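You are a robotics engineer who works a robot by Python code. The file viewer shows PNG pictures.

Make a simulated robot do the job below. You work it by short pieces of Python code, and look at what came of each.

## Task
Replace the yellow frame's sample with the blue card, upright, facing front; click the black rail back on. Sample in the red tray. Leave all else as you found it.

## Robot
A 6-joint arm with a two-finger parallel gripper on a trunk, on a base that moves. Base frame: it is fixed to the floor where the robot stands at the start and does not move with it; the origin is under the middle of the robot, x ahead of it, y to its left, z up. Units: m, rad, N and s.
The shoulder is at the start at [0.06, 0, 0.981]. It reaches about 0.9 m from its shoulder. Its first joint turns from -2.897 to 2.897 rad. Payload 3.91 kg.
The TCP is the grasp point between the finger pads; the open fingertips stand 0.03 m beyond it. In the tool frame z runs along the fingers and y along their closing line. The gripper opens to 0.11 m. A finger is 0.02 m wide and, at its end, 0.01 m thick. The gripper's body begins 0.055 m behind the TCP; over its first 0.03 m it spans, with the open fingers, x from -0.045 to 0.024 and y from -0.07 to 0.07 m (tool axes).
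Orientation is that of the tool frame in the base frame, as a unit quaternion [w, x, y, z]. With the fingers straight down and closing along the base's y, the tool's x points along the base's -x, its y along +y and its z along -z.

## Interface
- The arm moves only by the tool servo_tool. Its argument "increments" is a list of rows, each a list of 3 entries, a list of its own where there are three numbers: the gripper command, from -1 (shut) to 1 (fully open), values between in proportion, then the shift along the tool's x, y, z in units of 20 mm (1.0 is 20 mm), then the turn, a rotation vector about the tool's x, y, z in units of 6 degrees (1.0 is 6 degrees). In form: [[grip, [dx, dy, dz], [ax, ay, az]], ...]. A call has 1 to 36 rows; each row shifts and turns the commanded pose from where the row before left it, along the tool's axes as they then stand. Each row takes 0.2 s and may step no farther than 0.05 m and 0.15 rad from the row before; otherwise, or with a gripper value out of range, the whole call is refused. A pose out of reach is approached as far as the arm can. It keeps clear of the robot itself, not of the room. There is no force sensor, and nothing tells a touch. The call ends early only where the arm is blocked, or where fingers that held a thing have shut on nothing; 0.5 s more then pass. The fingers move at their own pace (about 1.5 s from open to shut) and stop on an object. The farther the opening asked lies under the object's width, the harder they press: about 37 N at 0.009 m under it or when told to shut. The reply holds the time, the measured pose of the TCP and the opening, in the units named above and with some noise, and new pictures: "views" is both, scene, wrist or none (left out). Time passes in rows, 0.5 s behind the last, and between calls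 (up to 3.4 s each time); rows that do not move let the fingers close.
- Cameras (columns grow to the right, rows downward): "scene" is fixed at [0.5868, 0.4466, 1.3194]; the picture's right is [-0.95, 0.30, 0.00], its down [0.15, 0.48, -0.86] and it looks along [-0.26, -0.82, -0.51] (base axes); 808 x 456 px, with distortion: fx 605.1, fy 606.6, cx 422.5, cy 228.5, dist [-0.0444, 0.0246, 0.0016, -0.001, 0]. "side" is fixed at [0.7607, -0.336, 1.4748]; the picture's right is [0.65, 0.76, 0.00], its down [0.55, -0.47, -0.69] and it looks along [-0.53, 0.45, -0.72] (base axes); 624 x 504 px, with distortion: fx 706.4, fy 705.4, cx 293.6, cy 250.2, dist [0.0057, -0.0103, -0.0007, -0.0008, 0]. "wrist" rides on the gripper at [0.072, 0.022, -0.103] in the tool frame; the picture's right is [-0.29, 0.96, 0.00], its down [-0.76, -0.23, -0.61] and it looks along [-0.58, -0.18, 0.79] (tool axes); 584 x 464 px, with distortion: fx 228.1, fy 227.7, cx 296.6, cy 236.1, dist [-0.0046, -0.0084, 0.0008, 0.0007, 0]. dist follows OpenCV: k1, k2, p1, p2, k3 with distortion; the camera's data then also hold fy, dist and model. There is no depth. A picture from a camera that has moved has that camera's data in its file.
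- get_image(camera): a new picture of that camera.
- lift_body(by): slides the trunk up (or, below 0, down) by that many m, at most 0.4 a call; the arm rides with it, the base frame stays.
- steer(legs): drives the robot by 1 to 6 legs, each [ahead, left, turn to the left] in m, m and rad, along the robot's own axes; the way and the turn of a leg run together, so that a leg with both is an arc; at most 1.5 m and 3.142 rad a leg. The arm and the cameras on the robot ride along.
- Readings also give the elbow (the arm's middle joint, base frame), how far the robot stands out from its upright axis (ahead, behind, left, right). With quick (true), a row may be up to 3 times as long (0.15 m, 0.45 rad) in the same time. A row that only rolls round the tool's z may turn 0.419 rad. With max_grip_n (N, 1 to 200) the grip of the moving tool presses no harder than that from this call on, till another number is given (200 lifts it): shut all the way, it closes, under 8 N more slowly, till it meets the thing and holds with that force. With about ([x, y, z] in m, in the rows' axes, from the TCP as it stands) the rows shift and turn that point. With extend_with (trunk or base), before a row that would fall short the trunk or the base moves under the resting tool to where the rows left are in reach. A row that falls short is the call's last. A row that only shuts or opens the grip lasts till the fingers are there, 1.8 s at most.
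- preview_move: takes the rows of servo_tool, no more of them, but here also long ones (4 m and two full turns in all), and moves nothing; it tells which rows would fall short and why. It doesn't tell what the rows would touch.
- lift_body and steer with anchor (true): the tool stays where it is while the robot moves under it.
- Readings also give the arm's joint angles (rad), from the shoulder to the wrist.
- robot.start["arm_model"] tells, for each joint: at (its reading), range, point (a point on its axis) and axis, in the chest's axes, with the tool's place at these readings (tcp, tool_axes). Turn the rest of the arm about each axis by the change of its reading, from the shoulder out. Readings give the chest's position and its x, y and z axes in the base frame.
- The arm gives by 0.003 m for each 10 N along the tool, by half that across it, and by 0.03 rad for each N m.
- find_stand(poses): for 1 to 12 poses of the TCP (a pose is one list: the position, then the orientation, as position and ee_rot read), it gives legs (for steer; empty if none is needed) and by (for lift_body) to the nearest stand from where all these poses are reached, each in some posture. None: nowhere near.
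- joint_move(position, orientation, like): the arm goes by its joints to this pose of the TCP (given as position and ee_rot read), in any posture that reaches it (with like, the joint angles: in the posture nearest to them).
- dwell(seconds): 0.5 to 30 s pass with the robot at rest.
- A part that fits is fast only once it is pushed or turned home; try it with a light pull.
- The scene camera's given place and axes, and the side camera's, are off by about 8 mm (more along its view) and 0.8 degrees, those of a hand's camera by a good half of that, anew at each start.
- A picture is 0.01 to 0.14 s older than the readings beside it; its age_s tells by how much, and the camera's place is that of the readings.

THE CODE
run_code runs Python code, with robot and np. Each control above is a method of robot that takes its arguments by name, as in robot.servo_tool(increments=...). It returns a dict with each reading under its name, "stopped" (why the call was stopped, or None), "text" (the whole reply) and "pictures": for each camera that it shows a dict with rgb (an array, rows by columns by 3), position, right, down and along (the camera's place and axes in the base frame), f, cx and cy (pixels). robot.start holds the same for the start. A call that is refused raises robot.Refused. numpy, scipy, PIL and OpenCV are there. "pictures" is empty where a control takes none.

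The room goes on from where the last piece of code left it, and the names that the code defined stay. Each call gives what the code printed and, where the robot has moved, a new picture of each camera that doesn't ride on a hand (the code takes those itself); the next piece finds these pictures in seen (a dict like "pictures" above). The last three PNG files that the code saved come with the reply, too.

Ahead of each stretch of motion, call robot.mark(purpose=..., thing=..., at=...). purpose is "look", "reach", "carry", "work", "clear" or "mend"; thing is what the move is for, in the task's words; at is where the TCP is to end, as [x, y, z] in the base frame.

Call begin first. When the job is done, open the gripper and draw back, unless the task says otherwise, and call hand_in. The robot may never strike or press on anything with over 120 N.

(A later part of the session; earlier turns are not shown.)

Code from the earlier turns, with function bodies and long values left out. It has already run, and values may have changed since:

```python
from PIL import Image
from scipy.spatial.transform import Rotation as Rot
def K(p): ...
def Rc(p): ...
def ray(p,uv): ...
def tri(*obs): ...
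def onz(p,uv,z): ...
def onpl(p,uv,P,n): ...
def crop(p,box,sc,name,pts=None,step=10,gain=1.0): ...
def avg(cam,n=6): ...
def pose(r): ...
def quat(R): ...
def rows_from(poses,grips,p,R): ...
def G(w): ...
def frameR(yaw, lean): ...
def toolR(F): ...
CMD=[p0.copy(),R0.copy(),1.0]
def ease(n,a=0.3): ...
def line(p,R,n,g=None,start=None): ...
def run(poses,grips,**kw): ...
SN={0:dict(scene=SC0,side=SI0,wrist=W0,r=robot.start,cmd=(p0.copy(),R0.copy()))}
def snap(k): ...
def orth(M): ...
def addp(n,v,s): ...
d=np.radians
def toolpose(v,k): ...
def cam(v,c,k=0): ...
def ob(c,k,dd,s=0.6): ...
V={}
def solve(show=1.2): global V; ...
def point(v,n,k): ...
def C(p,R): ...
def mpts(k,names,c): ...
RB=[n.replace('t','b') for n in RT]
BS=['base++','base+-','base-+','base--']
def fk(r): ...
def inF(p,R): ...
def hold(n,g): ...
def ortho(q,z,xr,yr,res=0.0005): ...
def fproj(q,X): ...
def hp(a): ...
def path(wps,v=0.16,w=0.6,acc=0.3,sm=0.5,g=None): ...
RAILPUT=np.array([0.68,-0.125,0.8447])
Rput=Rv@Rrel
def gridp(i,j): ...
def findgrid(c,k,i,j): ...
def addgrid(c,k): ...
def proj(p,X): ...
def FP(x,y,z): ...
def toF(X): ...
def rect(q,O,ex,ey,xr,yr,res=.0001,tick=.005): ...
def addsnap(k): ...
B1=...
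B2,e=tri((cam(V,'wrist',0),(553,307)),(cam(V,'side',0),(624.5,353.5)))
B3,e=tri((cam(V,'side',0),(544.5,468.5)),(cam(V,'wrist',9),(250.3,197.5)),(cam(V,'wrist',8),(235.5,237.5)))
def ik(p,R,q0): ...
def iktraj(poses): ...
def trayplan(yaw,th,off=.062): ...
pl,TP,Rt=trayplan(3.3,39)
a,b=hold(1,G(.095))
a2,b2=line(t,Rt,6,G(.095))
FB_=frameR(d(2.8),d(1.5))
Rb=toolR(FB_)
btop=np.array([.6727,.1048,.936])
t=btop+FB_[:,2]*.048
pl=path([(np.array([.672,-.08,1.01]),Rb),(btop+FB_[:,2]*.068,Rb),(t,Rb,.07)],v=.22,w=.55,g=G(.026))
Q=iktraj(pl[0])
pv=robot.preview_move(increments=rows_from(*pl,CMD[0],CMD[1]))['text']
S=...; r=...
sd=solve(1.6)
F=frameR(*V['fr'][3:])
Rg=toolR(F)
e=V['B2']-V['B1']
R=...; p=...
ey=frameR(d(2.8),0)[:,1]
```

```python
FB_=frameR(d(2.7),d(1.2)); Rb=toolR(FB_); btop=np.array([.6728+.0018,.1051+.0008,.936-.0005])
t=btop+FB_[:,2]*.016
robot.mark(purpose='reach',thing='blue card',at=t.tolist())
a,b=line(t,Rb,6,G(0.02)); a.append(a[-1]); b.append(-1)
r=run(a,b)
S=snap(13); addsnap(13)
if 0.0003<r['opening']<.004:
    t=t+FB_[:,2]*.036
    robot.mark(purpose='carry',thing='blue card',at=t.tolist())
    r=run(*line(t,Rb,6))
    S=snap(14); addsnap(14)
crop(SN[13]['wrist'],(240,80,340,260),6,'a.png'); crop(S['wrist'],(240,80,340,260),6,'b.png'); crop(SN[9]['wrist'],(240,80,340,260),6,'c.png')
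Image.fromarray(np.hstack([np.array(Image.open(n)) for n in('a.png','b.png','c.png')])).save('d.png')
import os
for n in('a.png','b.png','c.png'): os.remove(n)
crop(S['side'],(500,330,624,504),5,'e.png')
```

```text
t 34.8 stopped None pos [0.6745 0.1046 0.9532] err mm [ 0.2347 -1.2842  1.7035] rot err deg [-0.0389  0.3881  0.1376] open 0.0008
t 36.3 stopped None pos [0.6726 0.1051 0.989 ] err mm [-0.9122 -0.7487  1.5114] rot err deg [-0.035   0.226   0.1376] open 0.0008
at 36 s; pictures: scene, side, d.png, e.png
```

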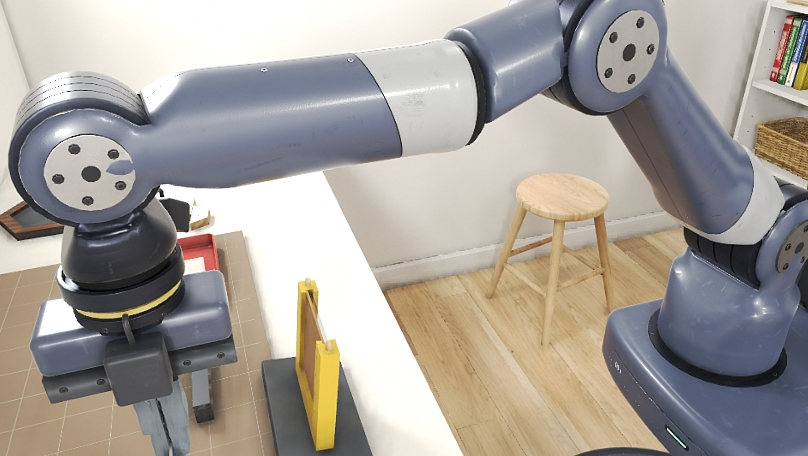

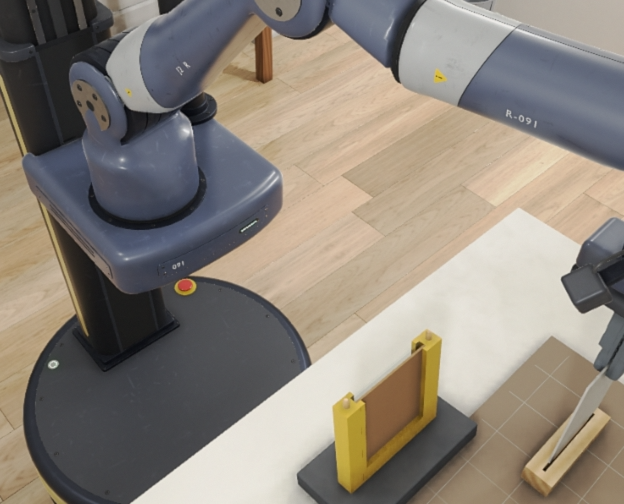

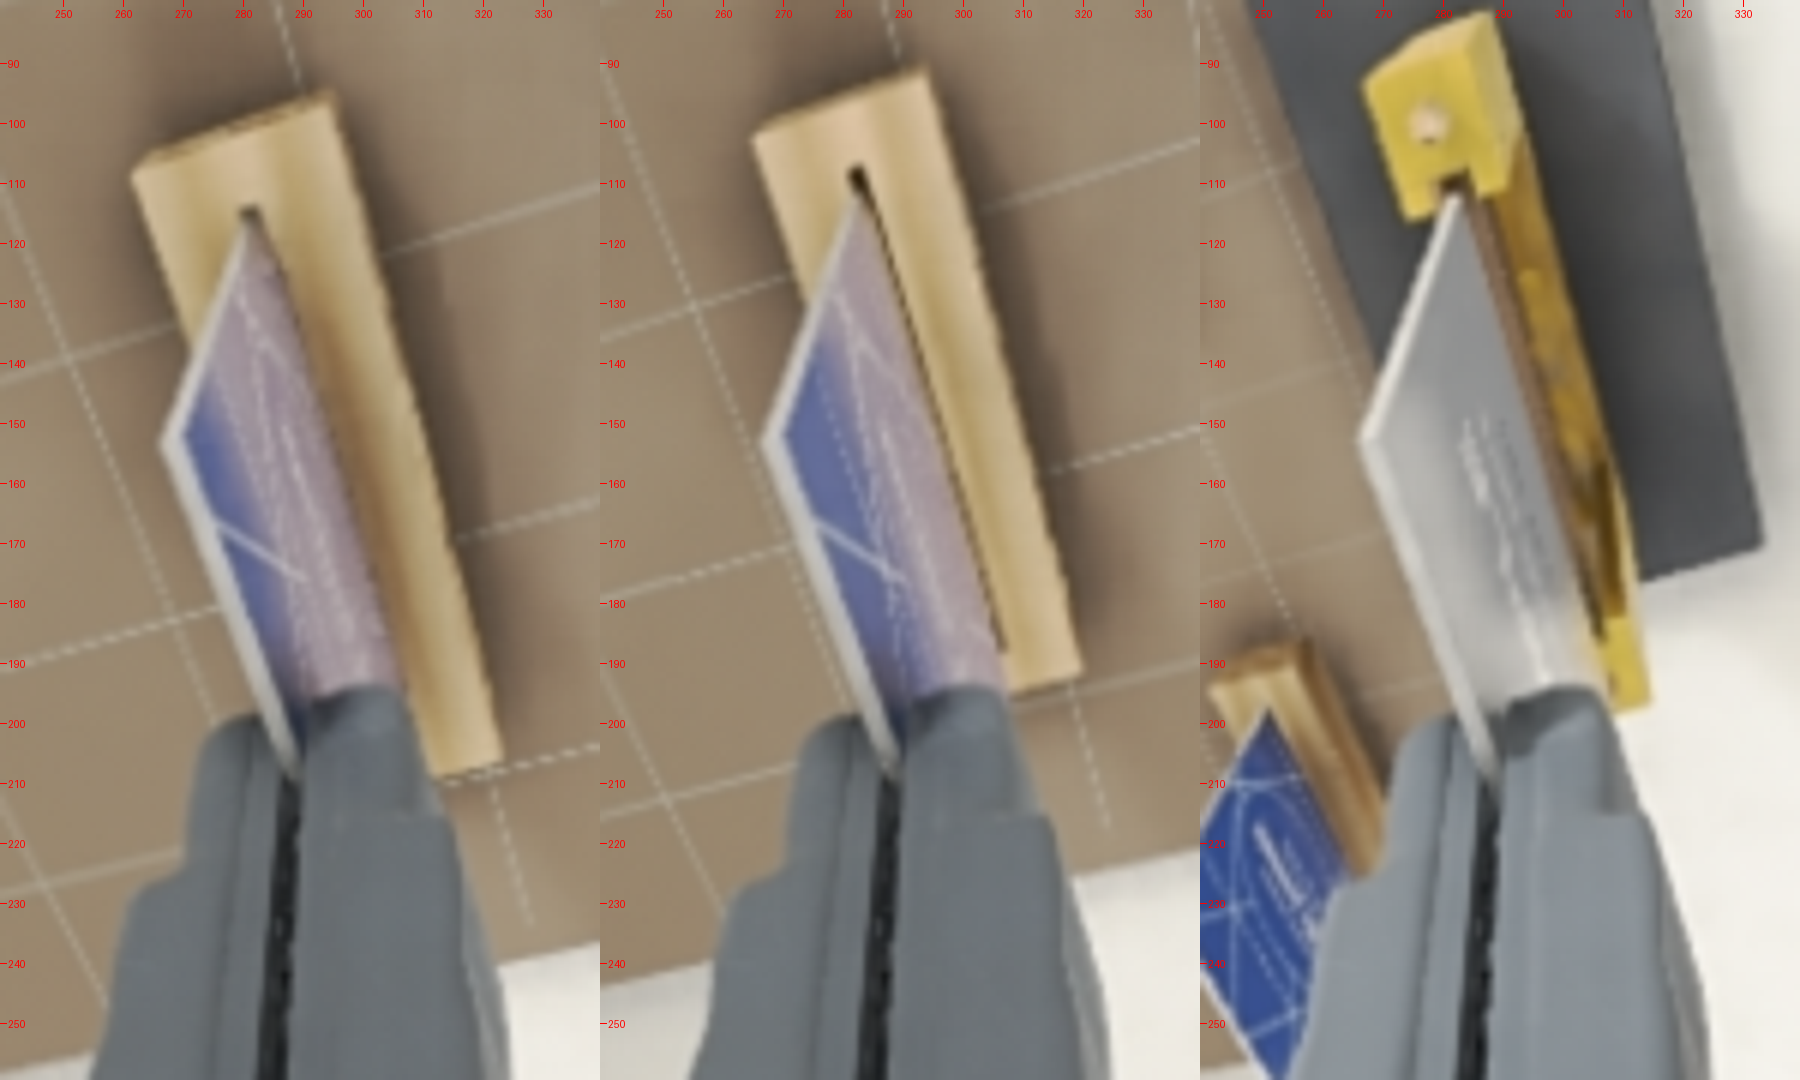

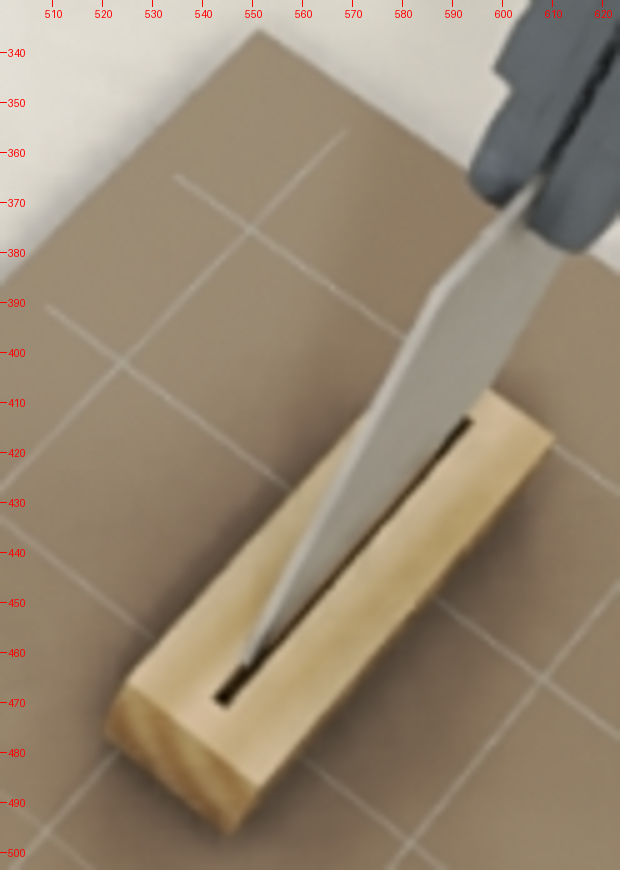

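```python
Rins=Rot.from_rotvec(F@d([.1,-.18,.12])).as_matrix()@Rg
t=FP(.0003,-.0001,.126)
pl=path([(CMD[0]+[-.002,-.002,.025],Rb,.12),(FP(.04,.04,.148),Rins),(FP(.0003,0,.150),Rins,.12),(t,Rins,.035)],v=.17)
for (p,R),g in zip(*pl): print(p,toF(p+R@[.044,0,.144]))
pv=robot.preview_move(increments=rows_from(*pl,CMD[0],CMD[1]))['text']; print(pv)
def slotview(k,name='a.png'):
    O=FP(0,0,-V['fd'][2])
    Image.fromarray(np.vstack([rect(cam(V,c,k),O,F[:,1],F[:,0],(-.07,.07),(-.015,.015)) for c in('wrist','side','scene')])).save(name)
if pv.startswith('every'):
    robot.mark(purpose='carry',thing='blue card',at=t.tolist())
    r=run(*pl); print(*inF(*pose(r)),*inF(*fk(r)))
    S=snap(15); addsnap(15)
    crop(S['wrist'],(235,40,345,220),6,'b.png')
    crop(S['side'],(325,220,455,425),6,'c.png')
    crop(S['scene'],(285,265,350,365),11,'a.png',step=5)
```

```text
[0.6731 0.1055 0.9923] [ 120.21   93.7  -137.99]
[0.6688 0.1015 1.0053] [ 118.09   89.86 -124.5 ]
[0.657  0.0907 1.0252] [ 110.31   79.41 -103.37]
[0.6386 0.0739 1.0452] [ 96.89  63.23 -81.21]
[0.6187 0.0558 1.065 ] [ 82.2   45.78 -59.11]
[0.5988 0.0377 1.0848] [ 67.51  28.33 -36.94]
[0.5791 0.0197 1.1036] [ 52.75  10.9  -15.61]
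[0.5606 0.002  1.1155] [37.36 -6.29 -1.3 ]
[ 0.5436 -0.0154  1.1194] [ 21.26 -23.16   4.81]
[ 0.5313 -0.0288  1.1169] [  8.34 -36.2    4.03]
[ 0.5255 -0.0357  1.1122] [  1.76 -42.85   0.22]
[ 0.5255 -0.0366  1.1057] [  0.84 -43.8   -6.22]
[ 0.5263 -0.0366  1.0993] [  0.84 -43.83 -12.65]
[ 0.5269 -0.0366  1.0954] [  0.84 -43.84 -16.68]
[ 0.527  -0.0366  1.094 ] [  0.84 -43.85 -18.08]
every row is in reach
t 39.6 stopped None pos [ 0.5263 -0.0371  1.0954] err mm [-0.7413 -0.4968  1.4354] rot err deg [-0.1367  0.1173  0.1389] open 0.0008
[ -0.26  -0.57 127.52] [-0.01 -0.06  0.28] [ -0.5   -1.8  126.68] [ 0.   -0.04  0.16]
at 40 s; pictures: scene, side, b.png, c.png, a.png
```

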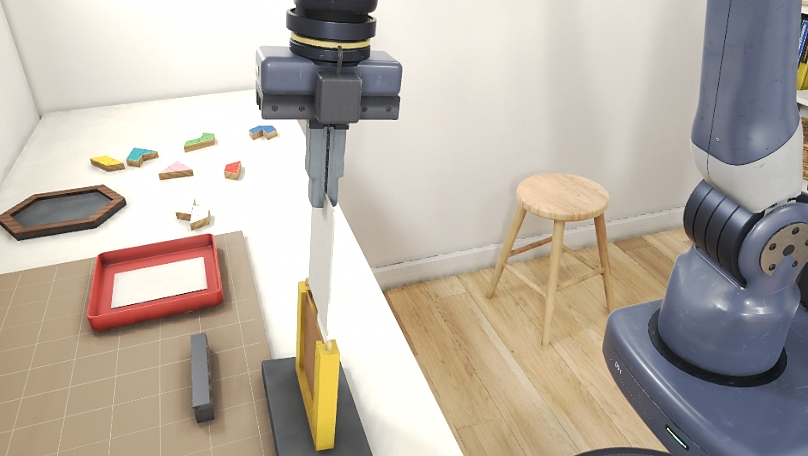

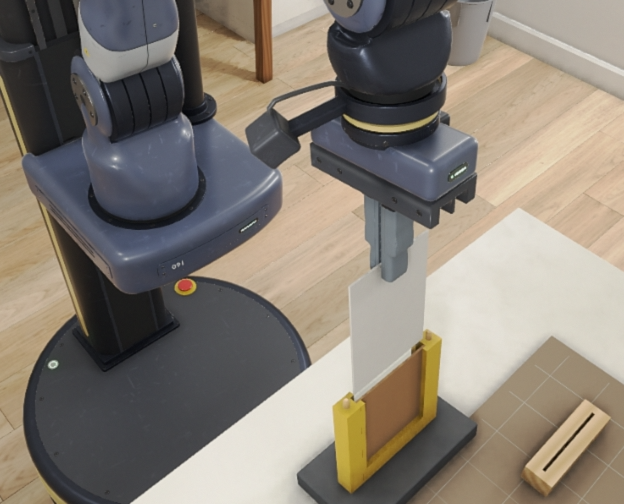

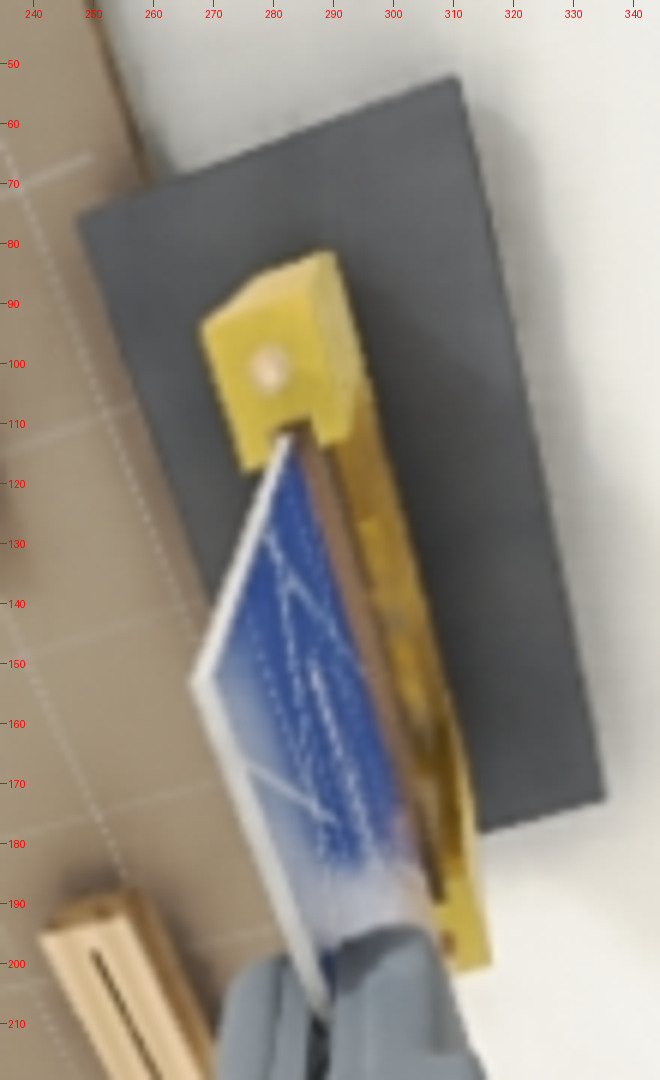

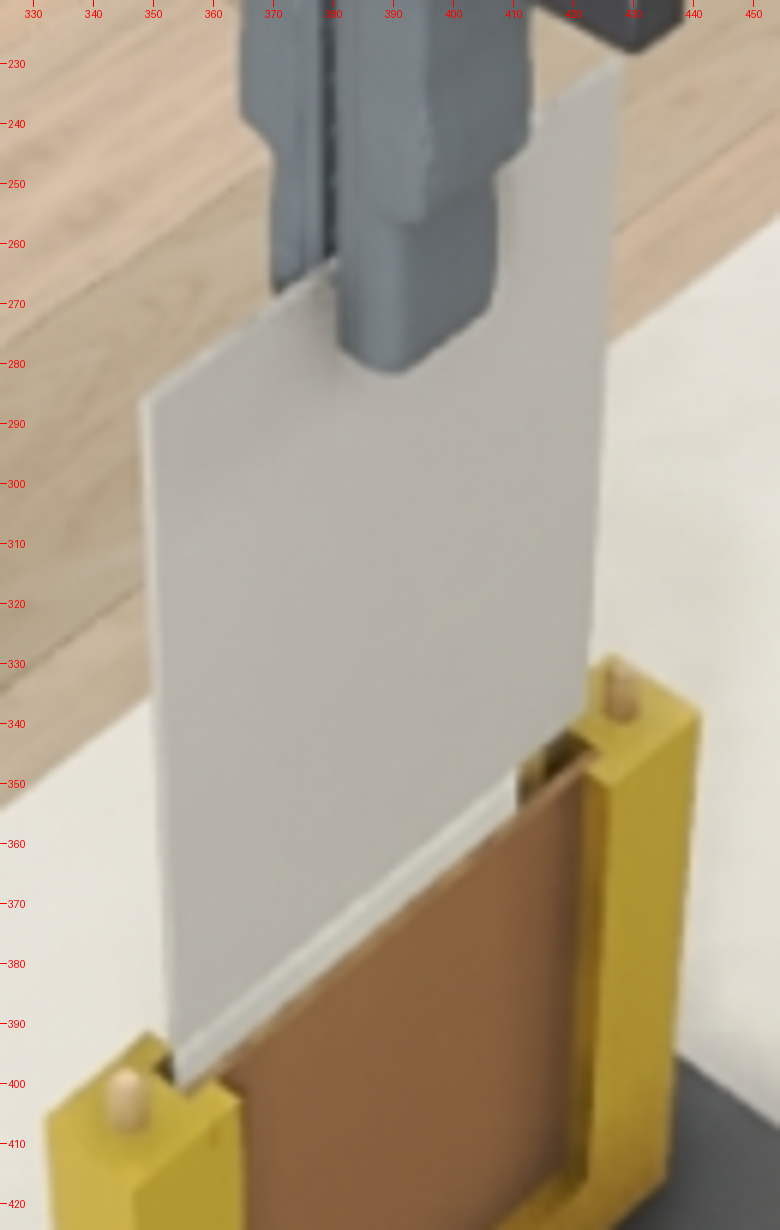

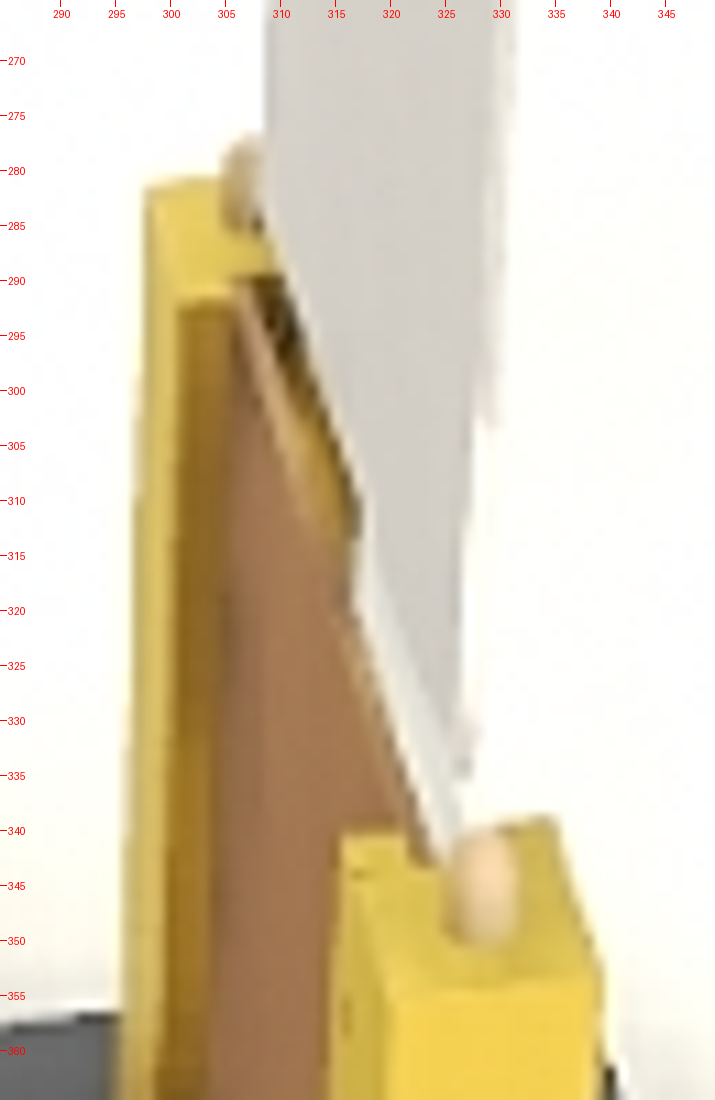

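```python
for c in('wrist','side','scene'): SN[15][c]=avg(c,16)
ob('wrist',15,{'base+-':(247,75.7),'base--':(310.5,51.5),'fb--':(290,81),'base-+':(335.6,172.7),'rb+-':(267.7,93.7),'rb-+':(316.7,200.3)})
addgrid('wrist',15); sd=solve(1.6)
top=V['fr'][:3].copy(); F=frameR(*V['fr'][3:]); Rg=toolR(F); up=F[:,2]
for k in(8,9,15): print(*inF(*toolpose(V,k)),'cmd',*inF(*SN[k]['cmd']))
k=15
for nm,o in dict(tl=[('wrist',(267.3,152.3)),('side',(348.7,285.6))],bl=[('wrist',(282.3,111.8)),('side',(353.3,394.3))],br_back=[('scene',(325.8,332)),('side',(422,338.7))]).items():
    X,e=tri(*[(cam(V,c,k),uv) for c,uv in o]); print(nm,toF(X),e)
ims=[]
for kk,z in((15,-.0246),(15,-.0165),(7,-.0246)):
    ims.append(np.hstack([rect(cam(V,'wrist',kk),FP(0,0,z),F[:,1],F[:,0],(-.055,-.035),(-.01,.01),.00005,.002),rect(cam(V,'wrist',kk),FP(0,0,z),F[:,1],F[:,0],(.035,.055),(-.01,.01),.00005,.002)]))
Image.fromarray(np.vstack(ims)).save('a.png')
ims=[]
for kk in(15,8):
    ims.append(np.hstack([rect(cam(V,'side',kk),FP(.001,0,0),F[:,1],-F[:,2],(-.055,-.035),(.005,.033),.00005,.002),rect(cam(V,'side',kk),FP(.001,0,0),F[:,1],-F[:,2],(.035,.055),(.005,.033),.00005,.002),
      rect(cam(V,'scene',kk),FP(0,.044,0),F[:,0],-F[:,2],(-.01,.01),(.005,.033),.00005,.002)]))
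Image.fromarray(np.vstack(ims)).save('b.png')
```

```text
wrist 15 29
rms px 0.2497877639034535
('wrist', 0, 'fb--') [-0.6512 -1.7689]
[-0.82 -0.55  8.42] [-0.07  0.17 -0.1 ] cmd [-0.38 -0.21  8.5 ] [-0. -0. -0.]
[ -1.29   0.02 135.19] [-0.13  0.23 -0.14] cmd [ -0.39  -0.21 135.  ] [-0. -0. -0.]
[ -0.41  -0.81 127.07] [-0.09 -0.08  0.22] cmd [  0.28  -0.12 125.97] [ 0.1  -0.18  0.11]
tl [  0.1  -44.03 110.63] [0.0, 0.0]
bl [ -0.06 -44.13 -17.79] [0.0001, 0.0001]
br_back [  1.02  42.19 -15.16] [0.001, 0.001]
at 40 s; pictures: a.png, b.png
```

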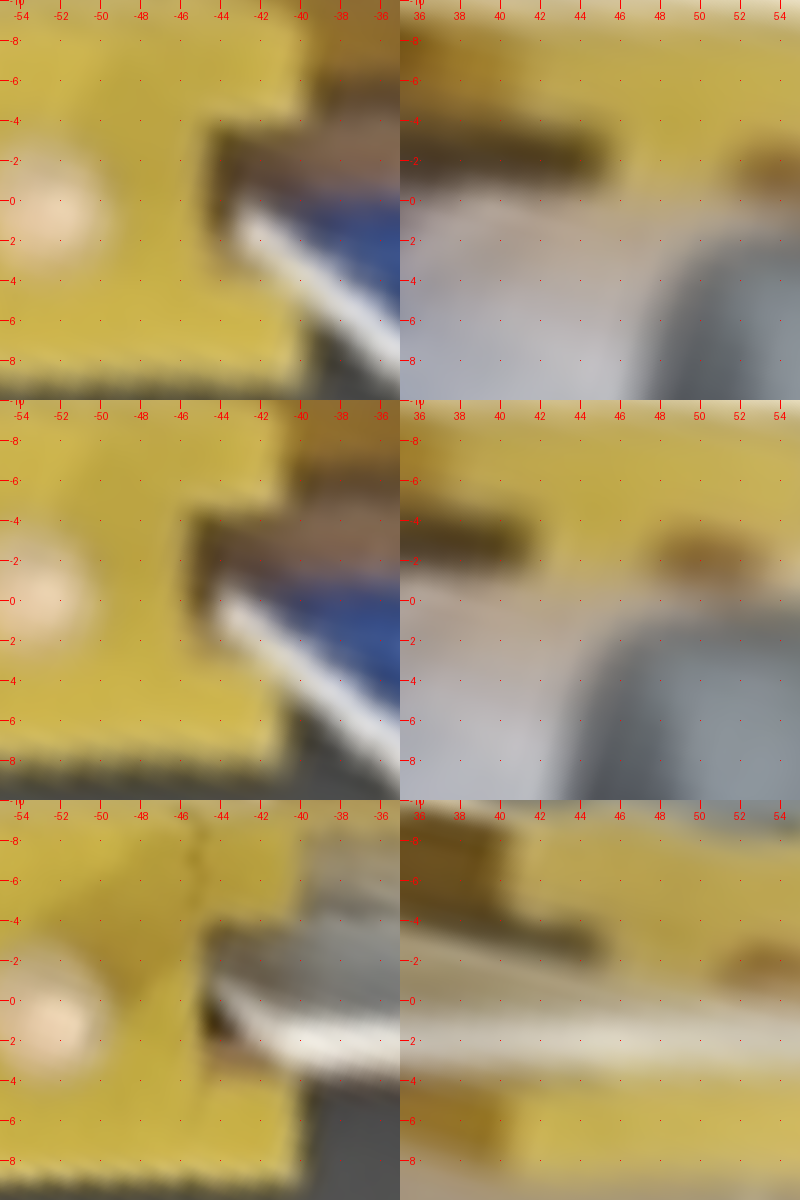

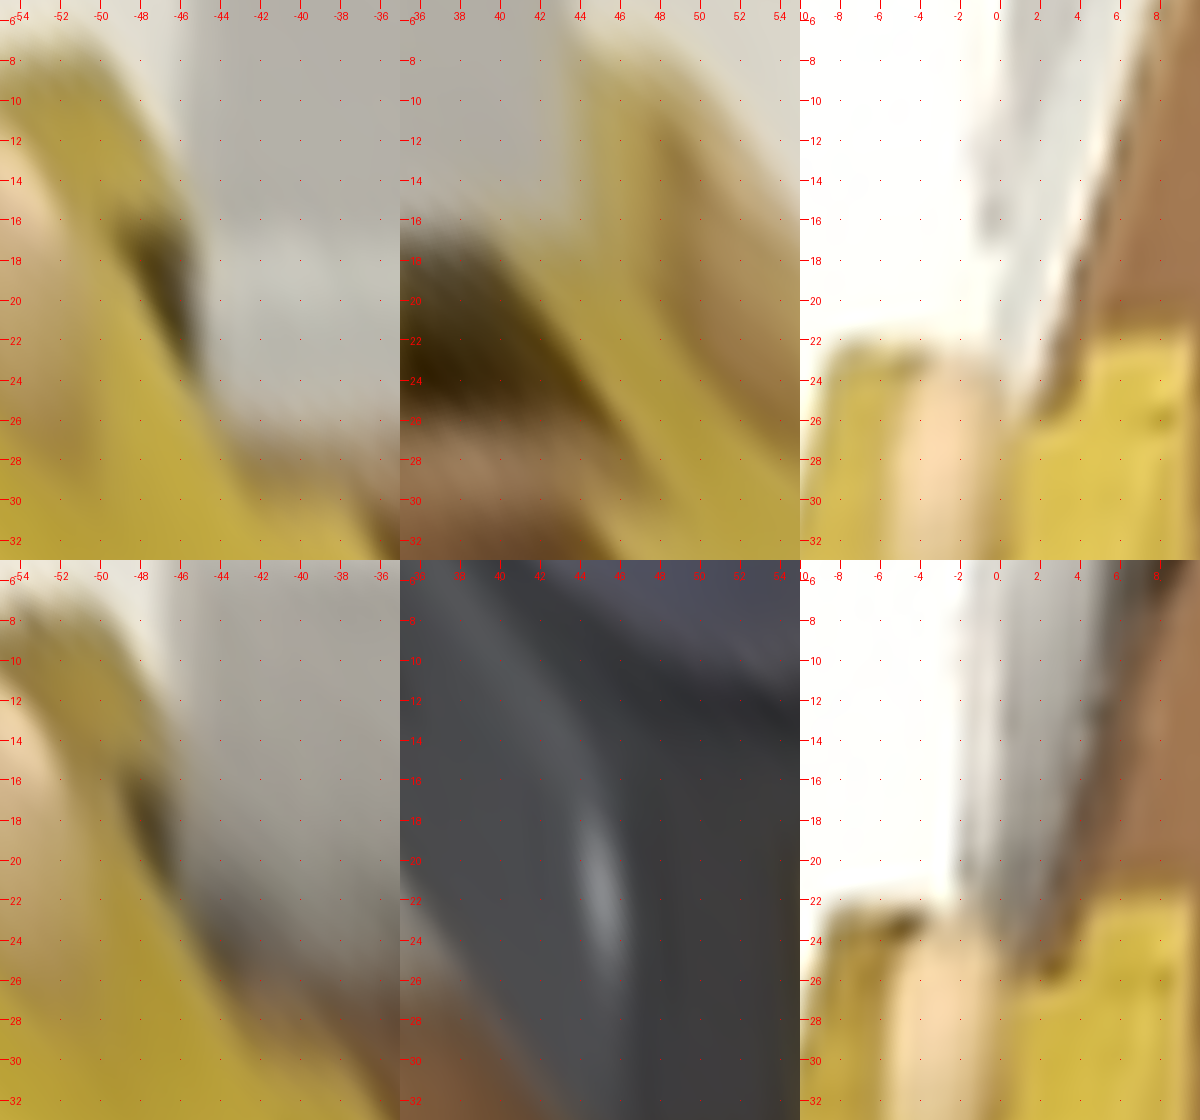

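```python
t=CMD[0]+F@np.array([-.0001,.0004,-.017])
robot.mark(purpose='work',thing='blue card',at=FP(0,0,.010).tolist())
r=run(*path([(CMD[0]+F@np.array([-.0001,.0004,-.003]),Rins),(t,Rins)],v=.016,sm=.3)); print(*inF(*pose(r)),*inF(*fk(r)))
S=snap(16); addsnap(16)
crop(S['wrist'],(235,40,345,220),6,'b.png')
crop(S['side'],(285,220,490,504),4,'c.png',mpts(16,RB+BS,'side'))
crop(S['scene'],(285,265,350,365),9,'a.png',mpts(16,RB+BS,'scene'),step=5)
```

```text
t 41.3 stopped None pos [ 0.5281 -0.0377  1.0777] err mm [-1.0914 -1.5603  0.5975] rot err deg [-0.1367  0.1173  0.1389] open 0.0008
[ -0.87  -1.25 109.71] [-0.01 -0.06  0.27] [ -0.72  -1.13 110.43] [ 0.   -0.1   0.22]
at 41 s; pictures: scene, side, b.png, c.png, a.png
```

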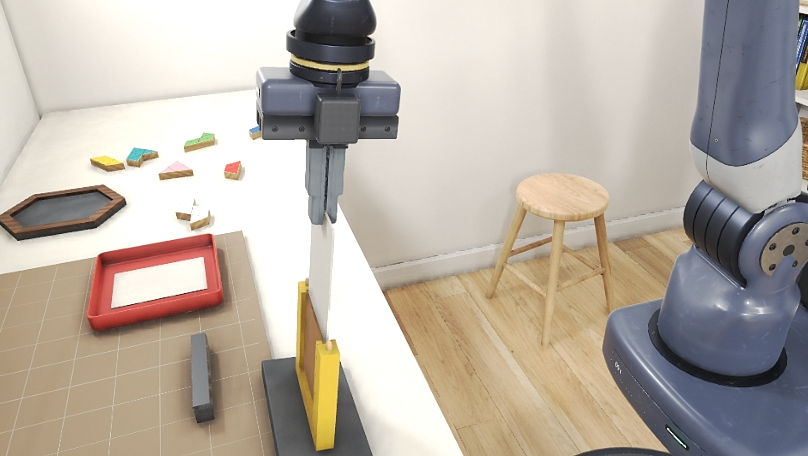

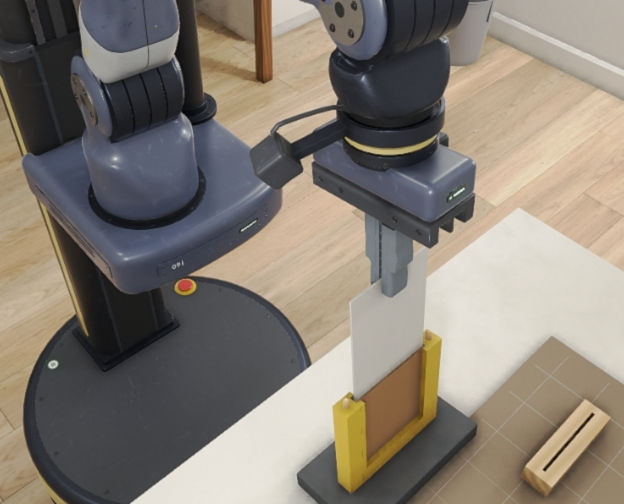

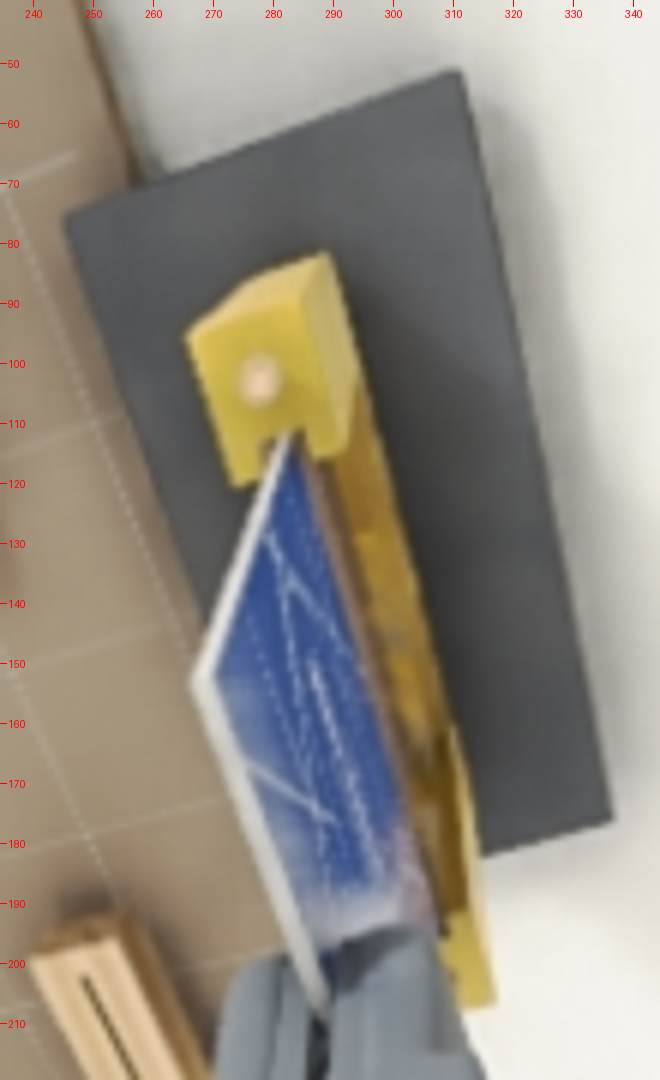

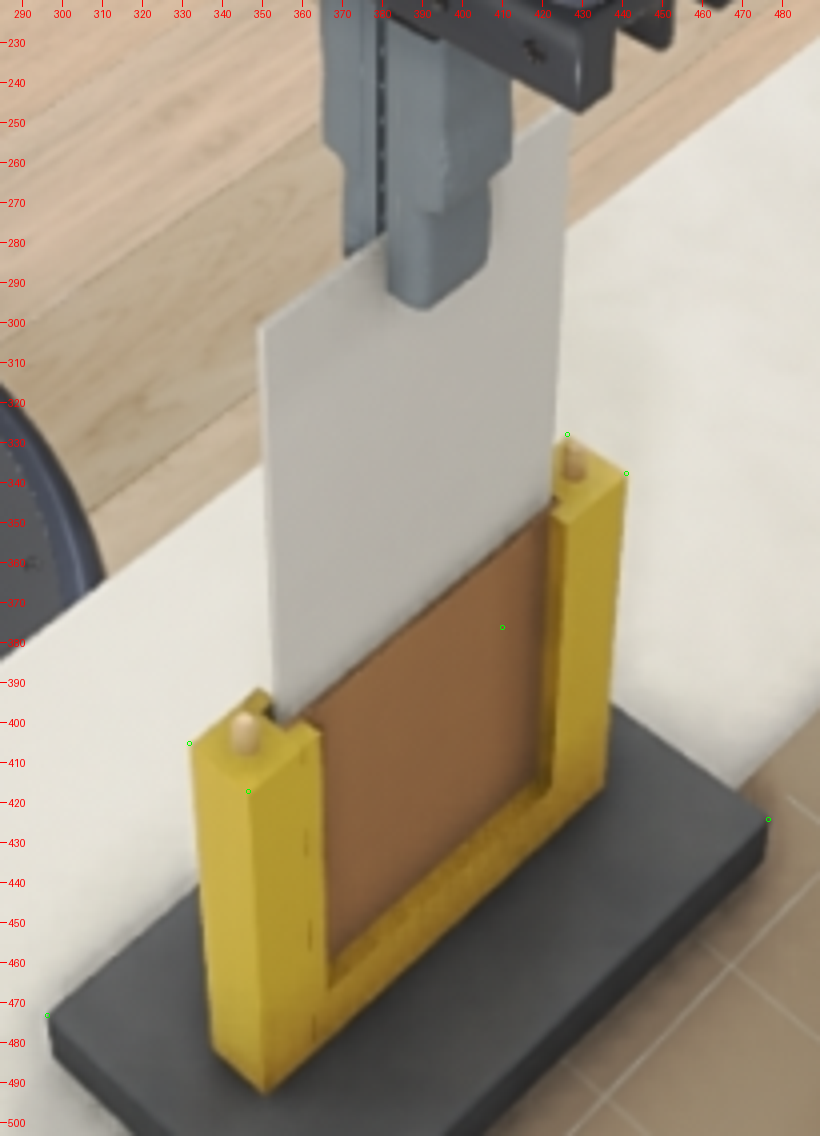

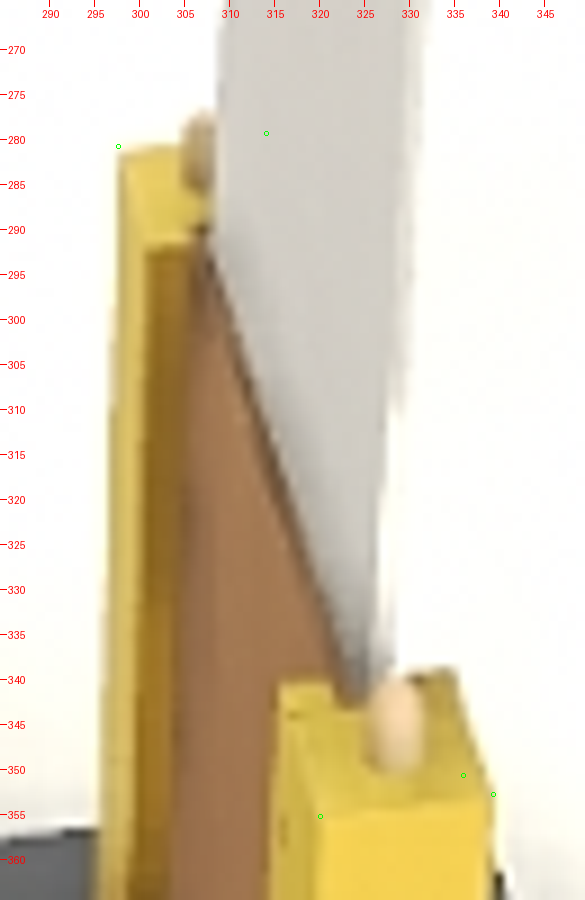

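```python
t=FP(.0002,.0005,.009)
robot.mark(purpose='work',thing='blue card',at=t.tolist())
r=run(*path([(FP(.0002,.0005,.017),Rins,.06),(t,Rins,.02)],sm=.4)); print(*inF(*pose(r)),*inF(*fk(r)))
S=snap(17); addsnap(17)
def pair(ks,c,box,sc,name):
    out=[]
    for k in ks: crop(SN[k][c],box,sc,name); out.append(np.array(Image.open(name)))
    Image.fromarray(np.hstack(out)).save(name)
pair((8,17),'wrist',(215,35,350,225),5,'a.png'); pair((8,17),'side',(290,320,480,504),4,'b.png'); pair((8,17),'scene',(285,265,350,365),9,'c.png')
```

```text
t 43.9 stopped None pos [ 0.5429 -0.0363  0.979 ] err mm [ 0.4016 -0.7697  0.9762] rot err deg [-0.1367  0.1173  0.1389] open 0.0008
[ 0.71 -0.28  9.92] [-0.01 -0.06  0.27] [ 0.54 -0.66 11.19] [-0.04 -0.14  0.28]
at 44 s; pictures: scene, side, a.png, b.png, c.png
```

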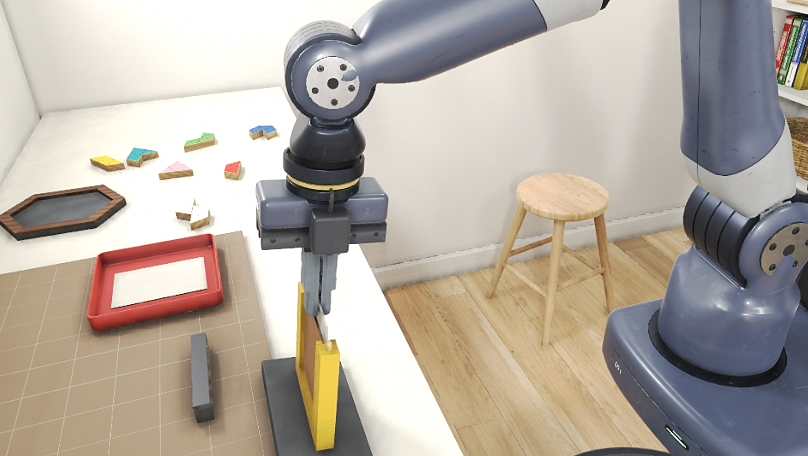

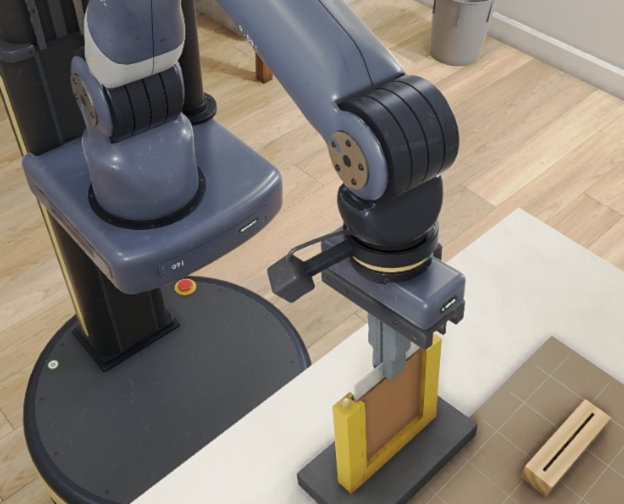

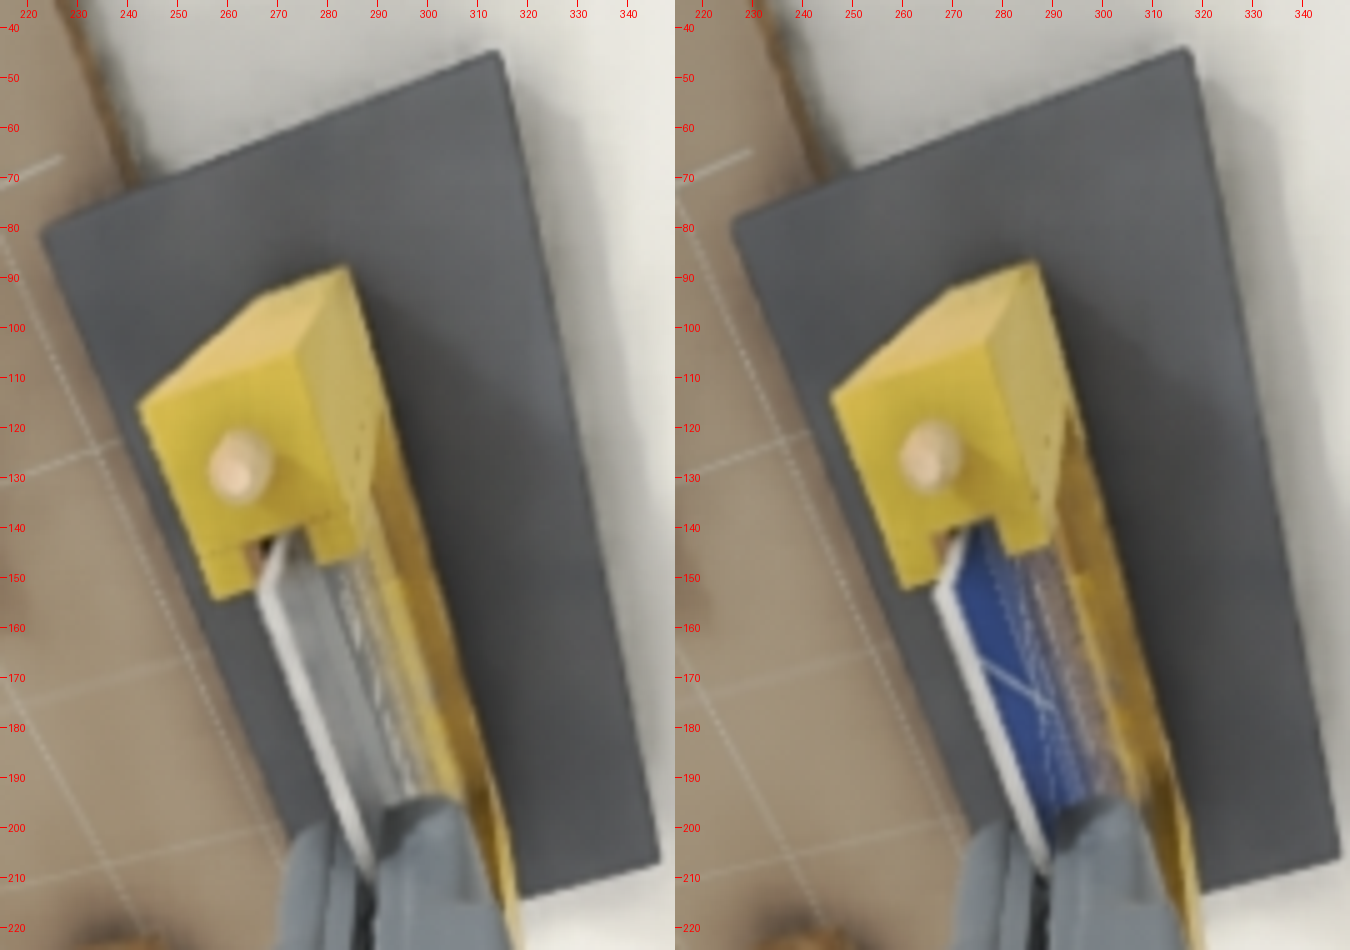

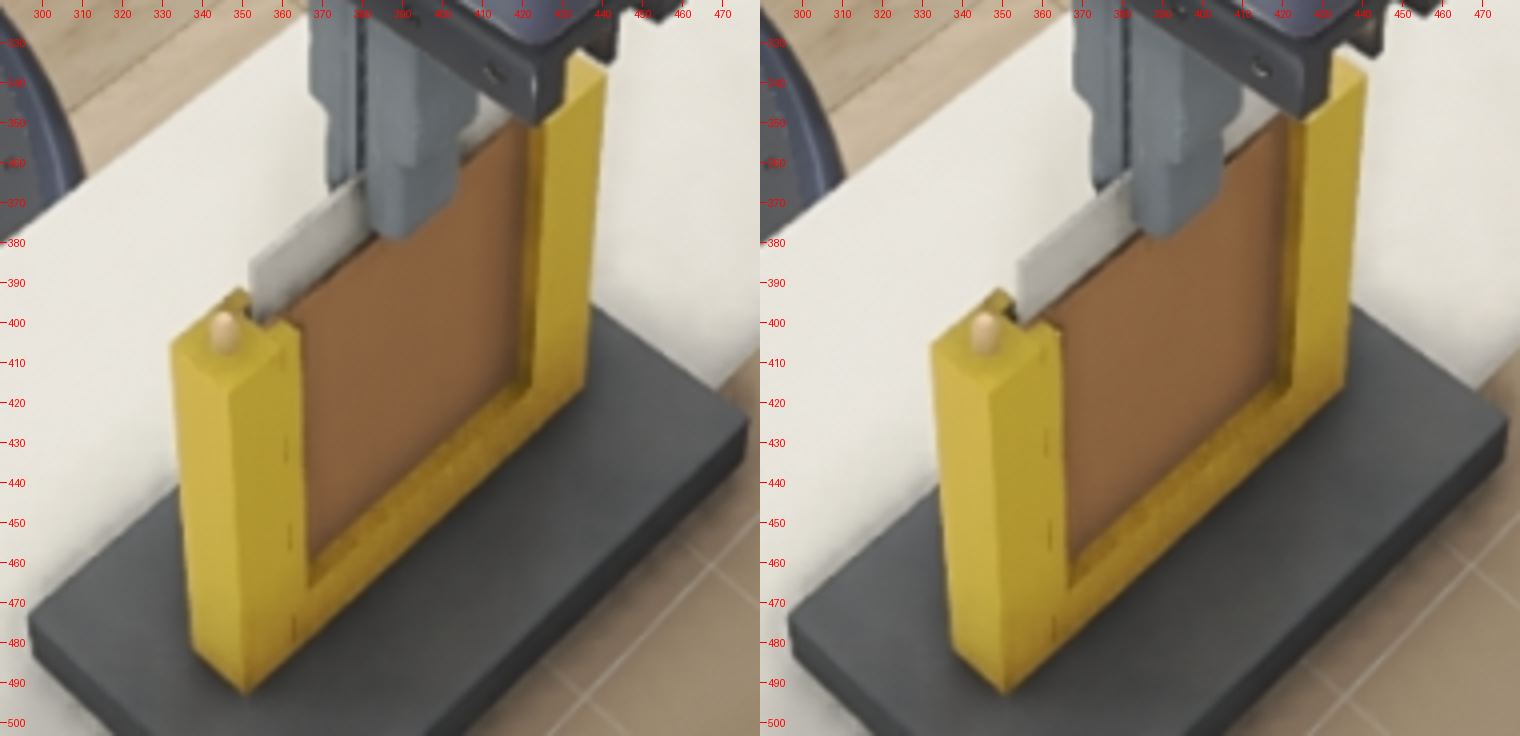

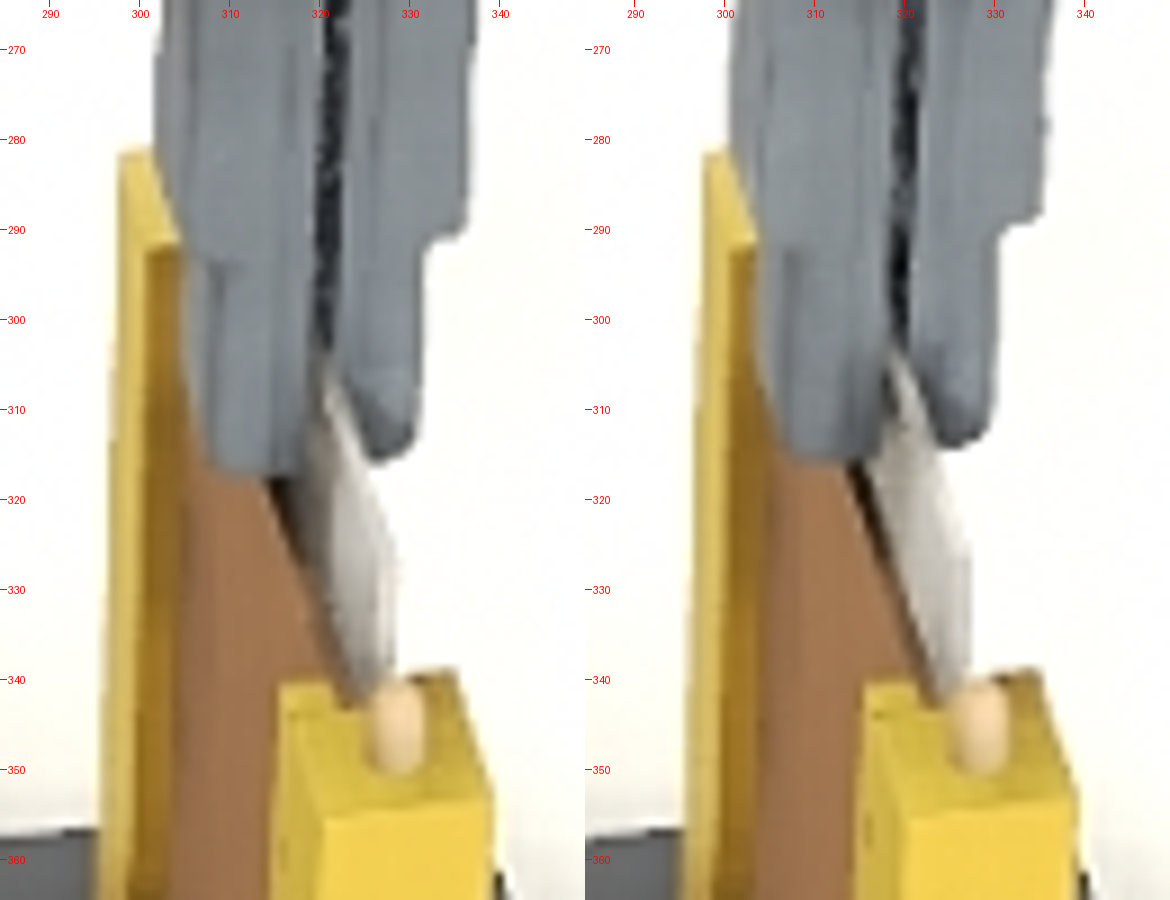

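```python
robot.mark(purpose='clear',thing='blue card',at=CMD[0].tolist())
r=run(*hold(1,G(.032)))
t=RAILPUT+[-.0005,.0002,-.0004]
pl=path([(FP(0,0,.06),Rins,.10),(np.array([.66,-.11,1.025]),Rput),(t+[0,0,.10],Rput),(t+[0,0,.025],Rput),(t,Rput,.06)],v=.18)
for (p,R),g in list(zip(*pl))[:7]: print(p,toF(p+R@[0,.016,.03]))
robot.mark(purpose='reach',thing='black rail',at=t.tolist())
r=run(*pl)
S=snap(18); addsnap(18)
pair((3,6,18),'wrist',(220,90,345,290),4,'a.png'); pair((5,18),'scene',(285,265,350,365),9,'c.png')
```

```text
t 44.7 stopped None pos [ 0.543  -0.0362  0.979 ] err mm [ 0.5016 -0.6697  0.9762] rot err deg [-0.1367  0.1173  0.1389] open 0.0314
[ 0.542  -0.0356  0.9819] [-15.72   0.48 -17.11]
[ 0.5404 -0.0357  0.9932] [-15.76   0.37  -5.77]
[ 0.539  -0.0366  1.0105] [-14.92  -0.41  11.6 ]
[ 0.5477 -0.0429  1.0228] [-5.15 -7.04 22.83]
[ 0.5689 -0.056   1.0274] [ 15.38 -20.71  25.05]
[ 0.5988 -0.0737  1.0267] [ 43.43 -39.28  21.03]
[ 0.6286 -0.0914  1.0254] [ 71.37 -57.83  16.37]
t 48.3 stopped None pos [ 0.68   -0.1263  0.8451] err mm [ 0.5 -1.5  0.8] rot err deg [-0.0805 -0.033  -0.2067] open 0.0314
at 48 s; pictures: scene, side, a.png, c.png
```

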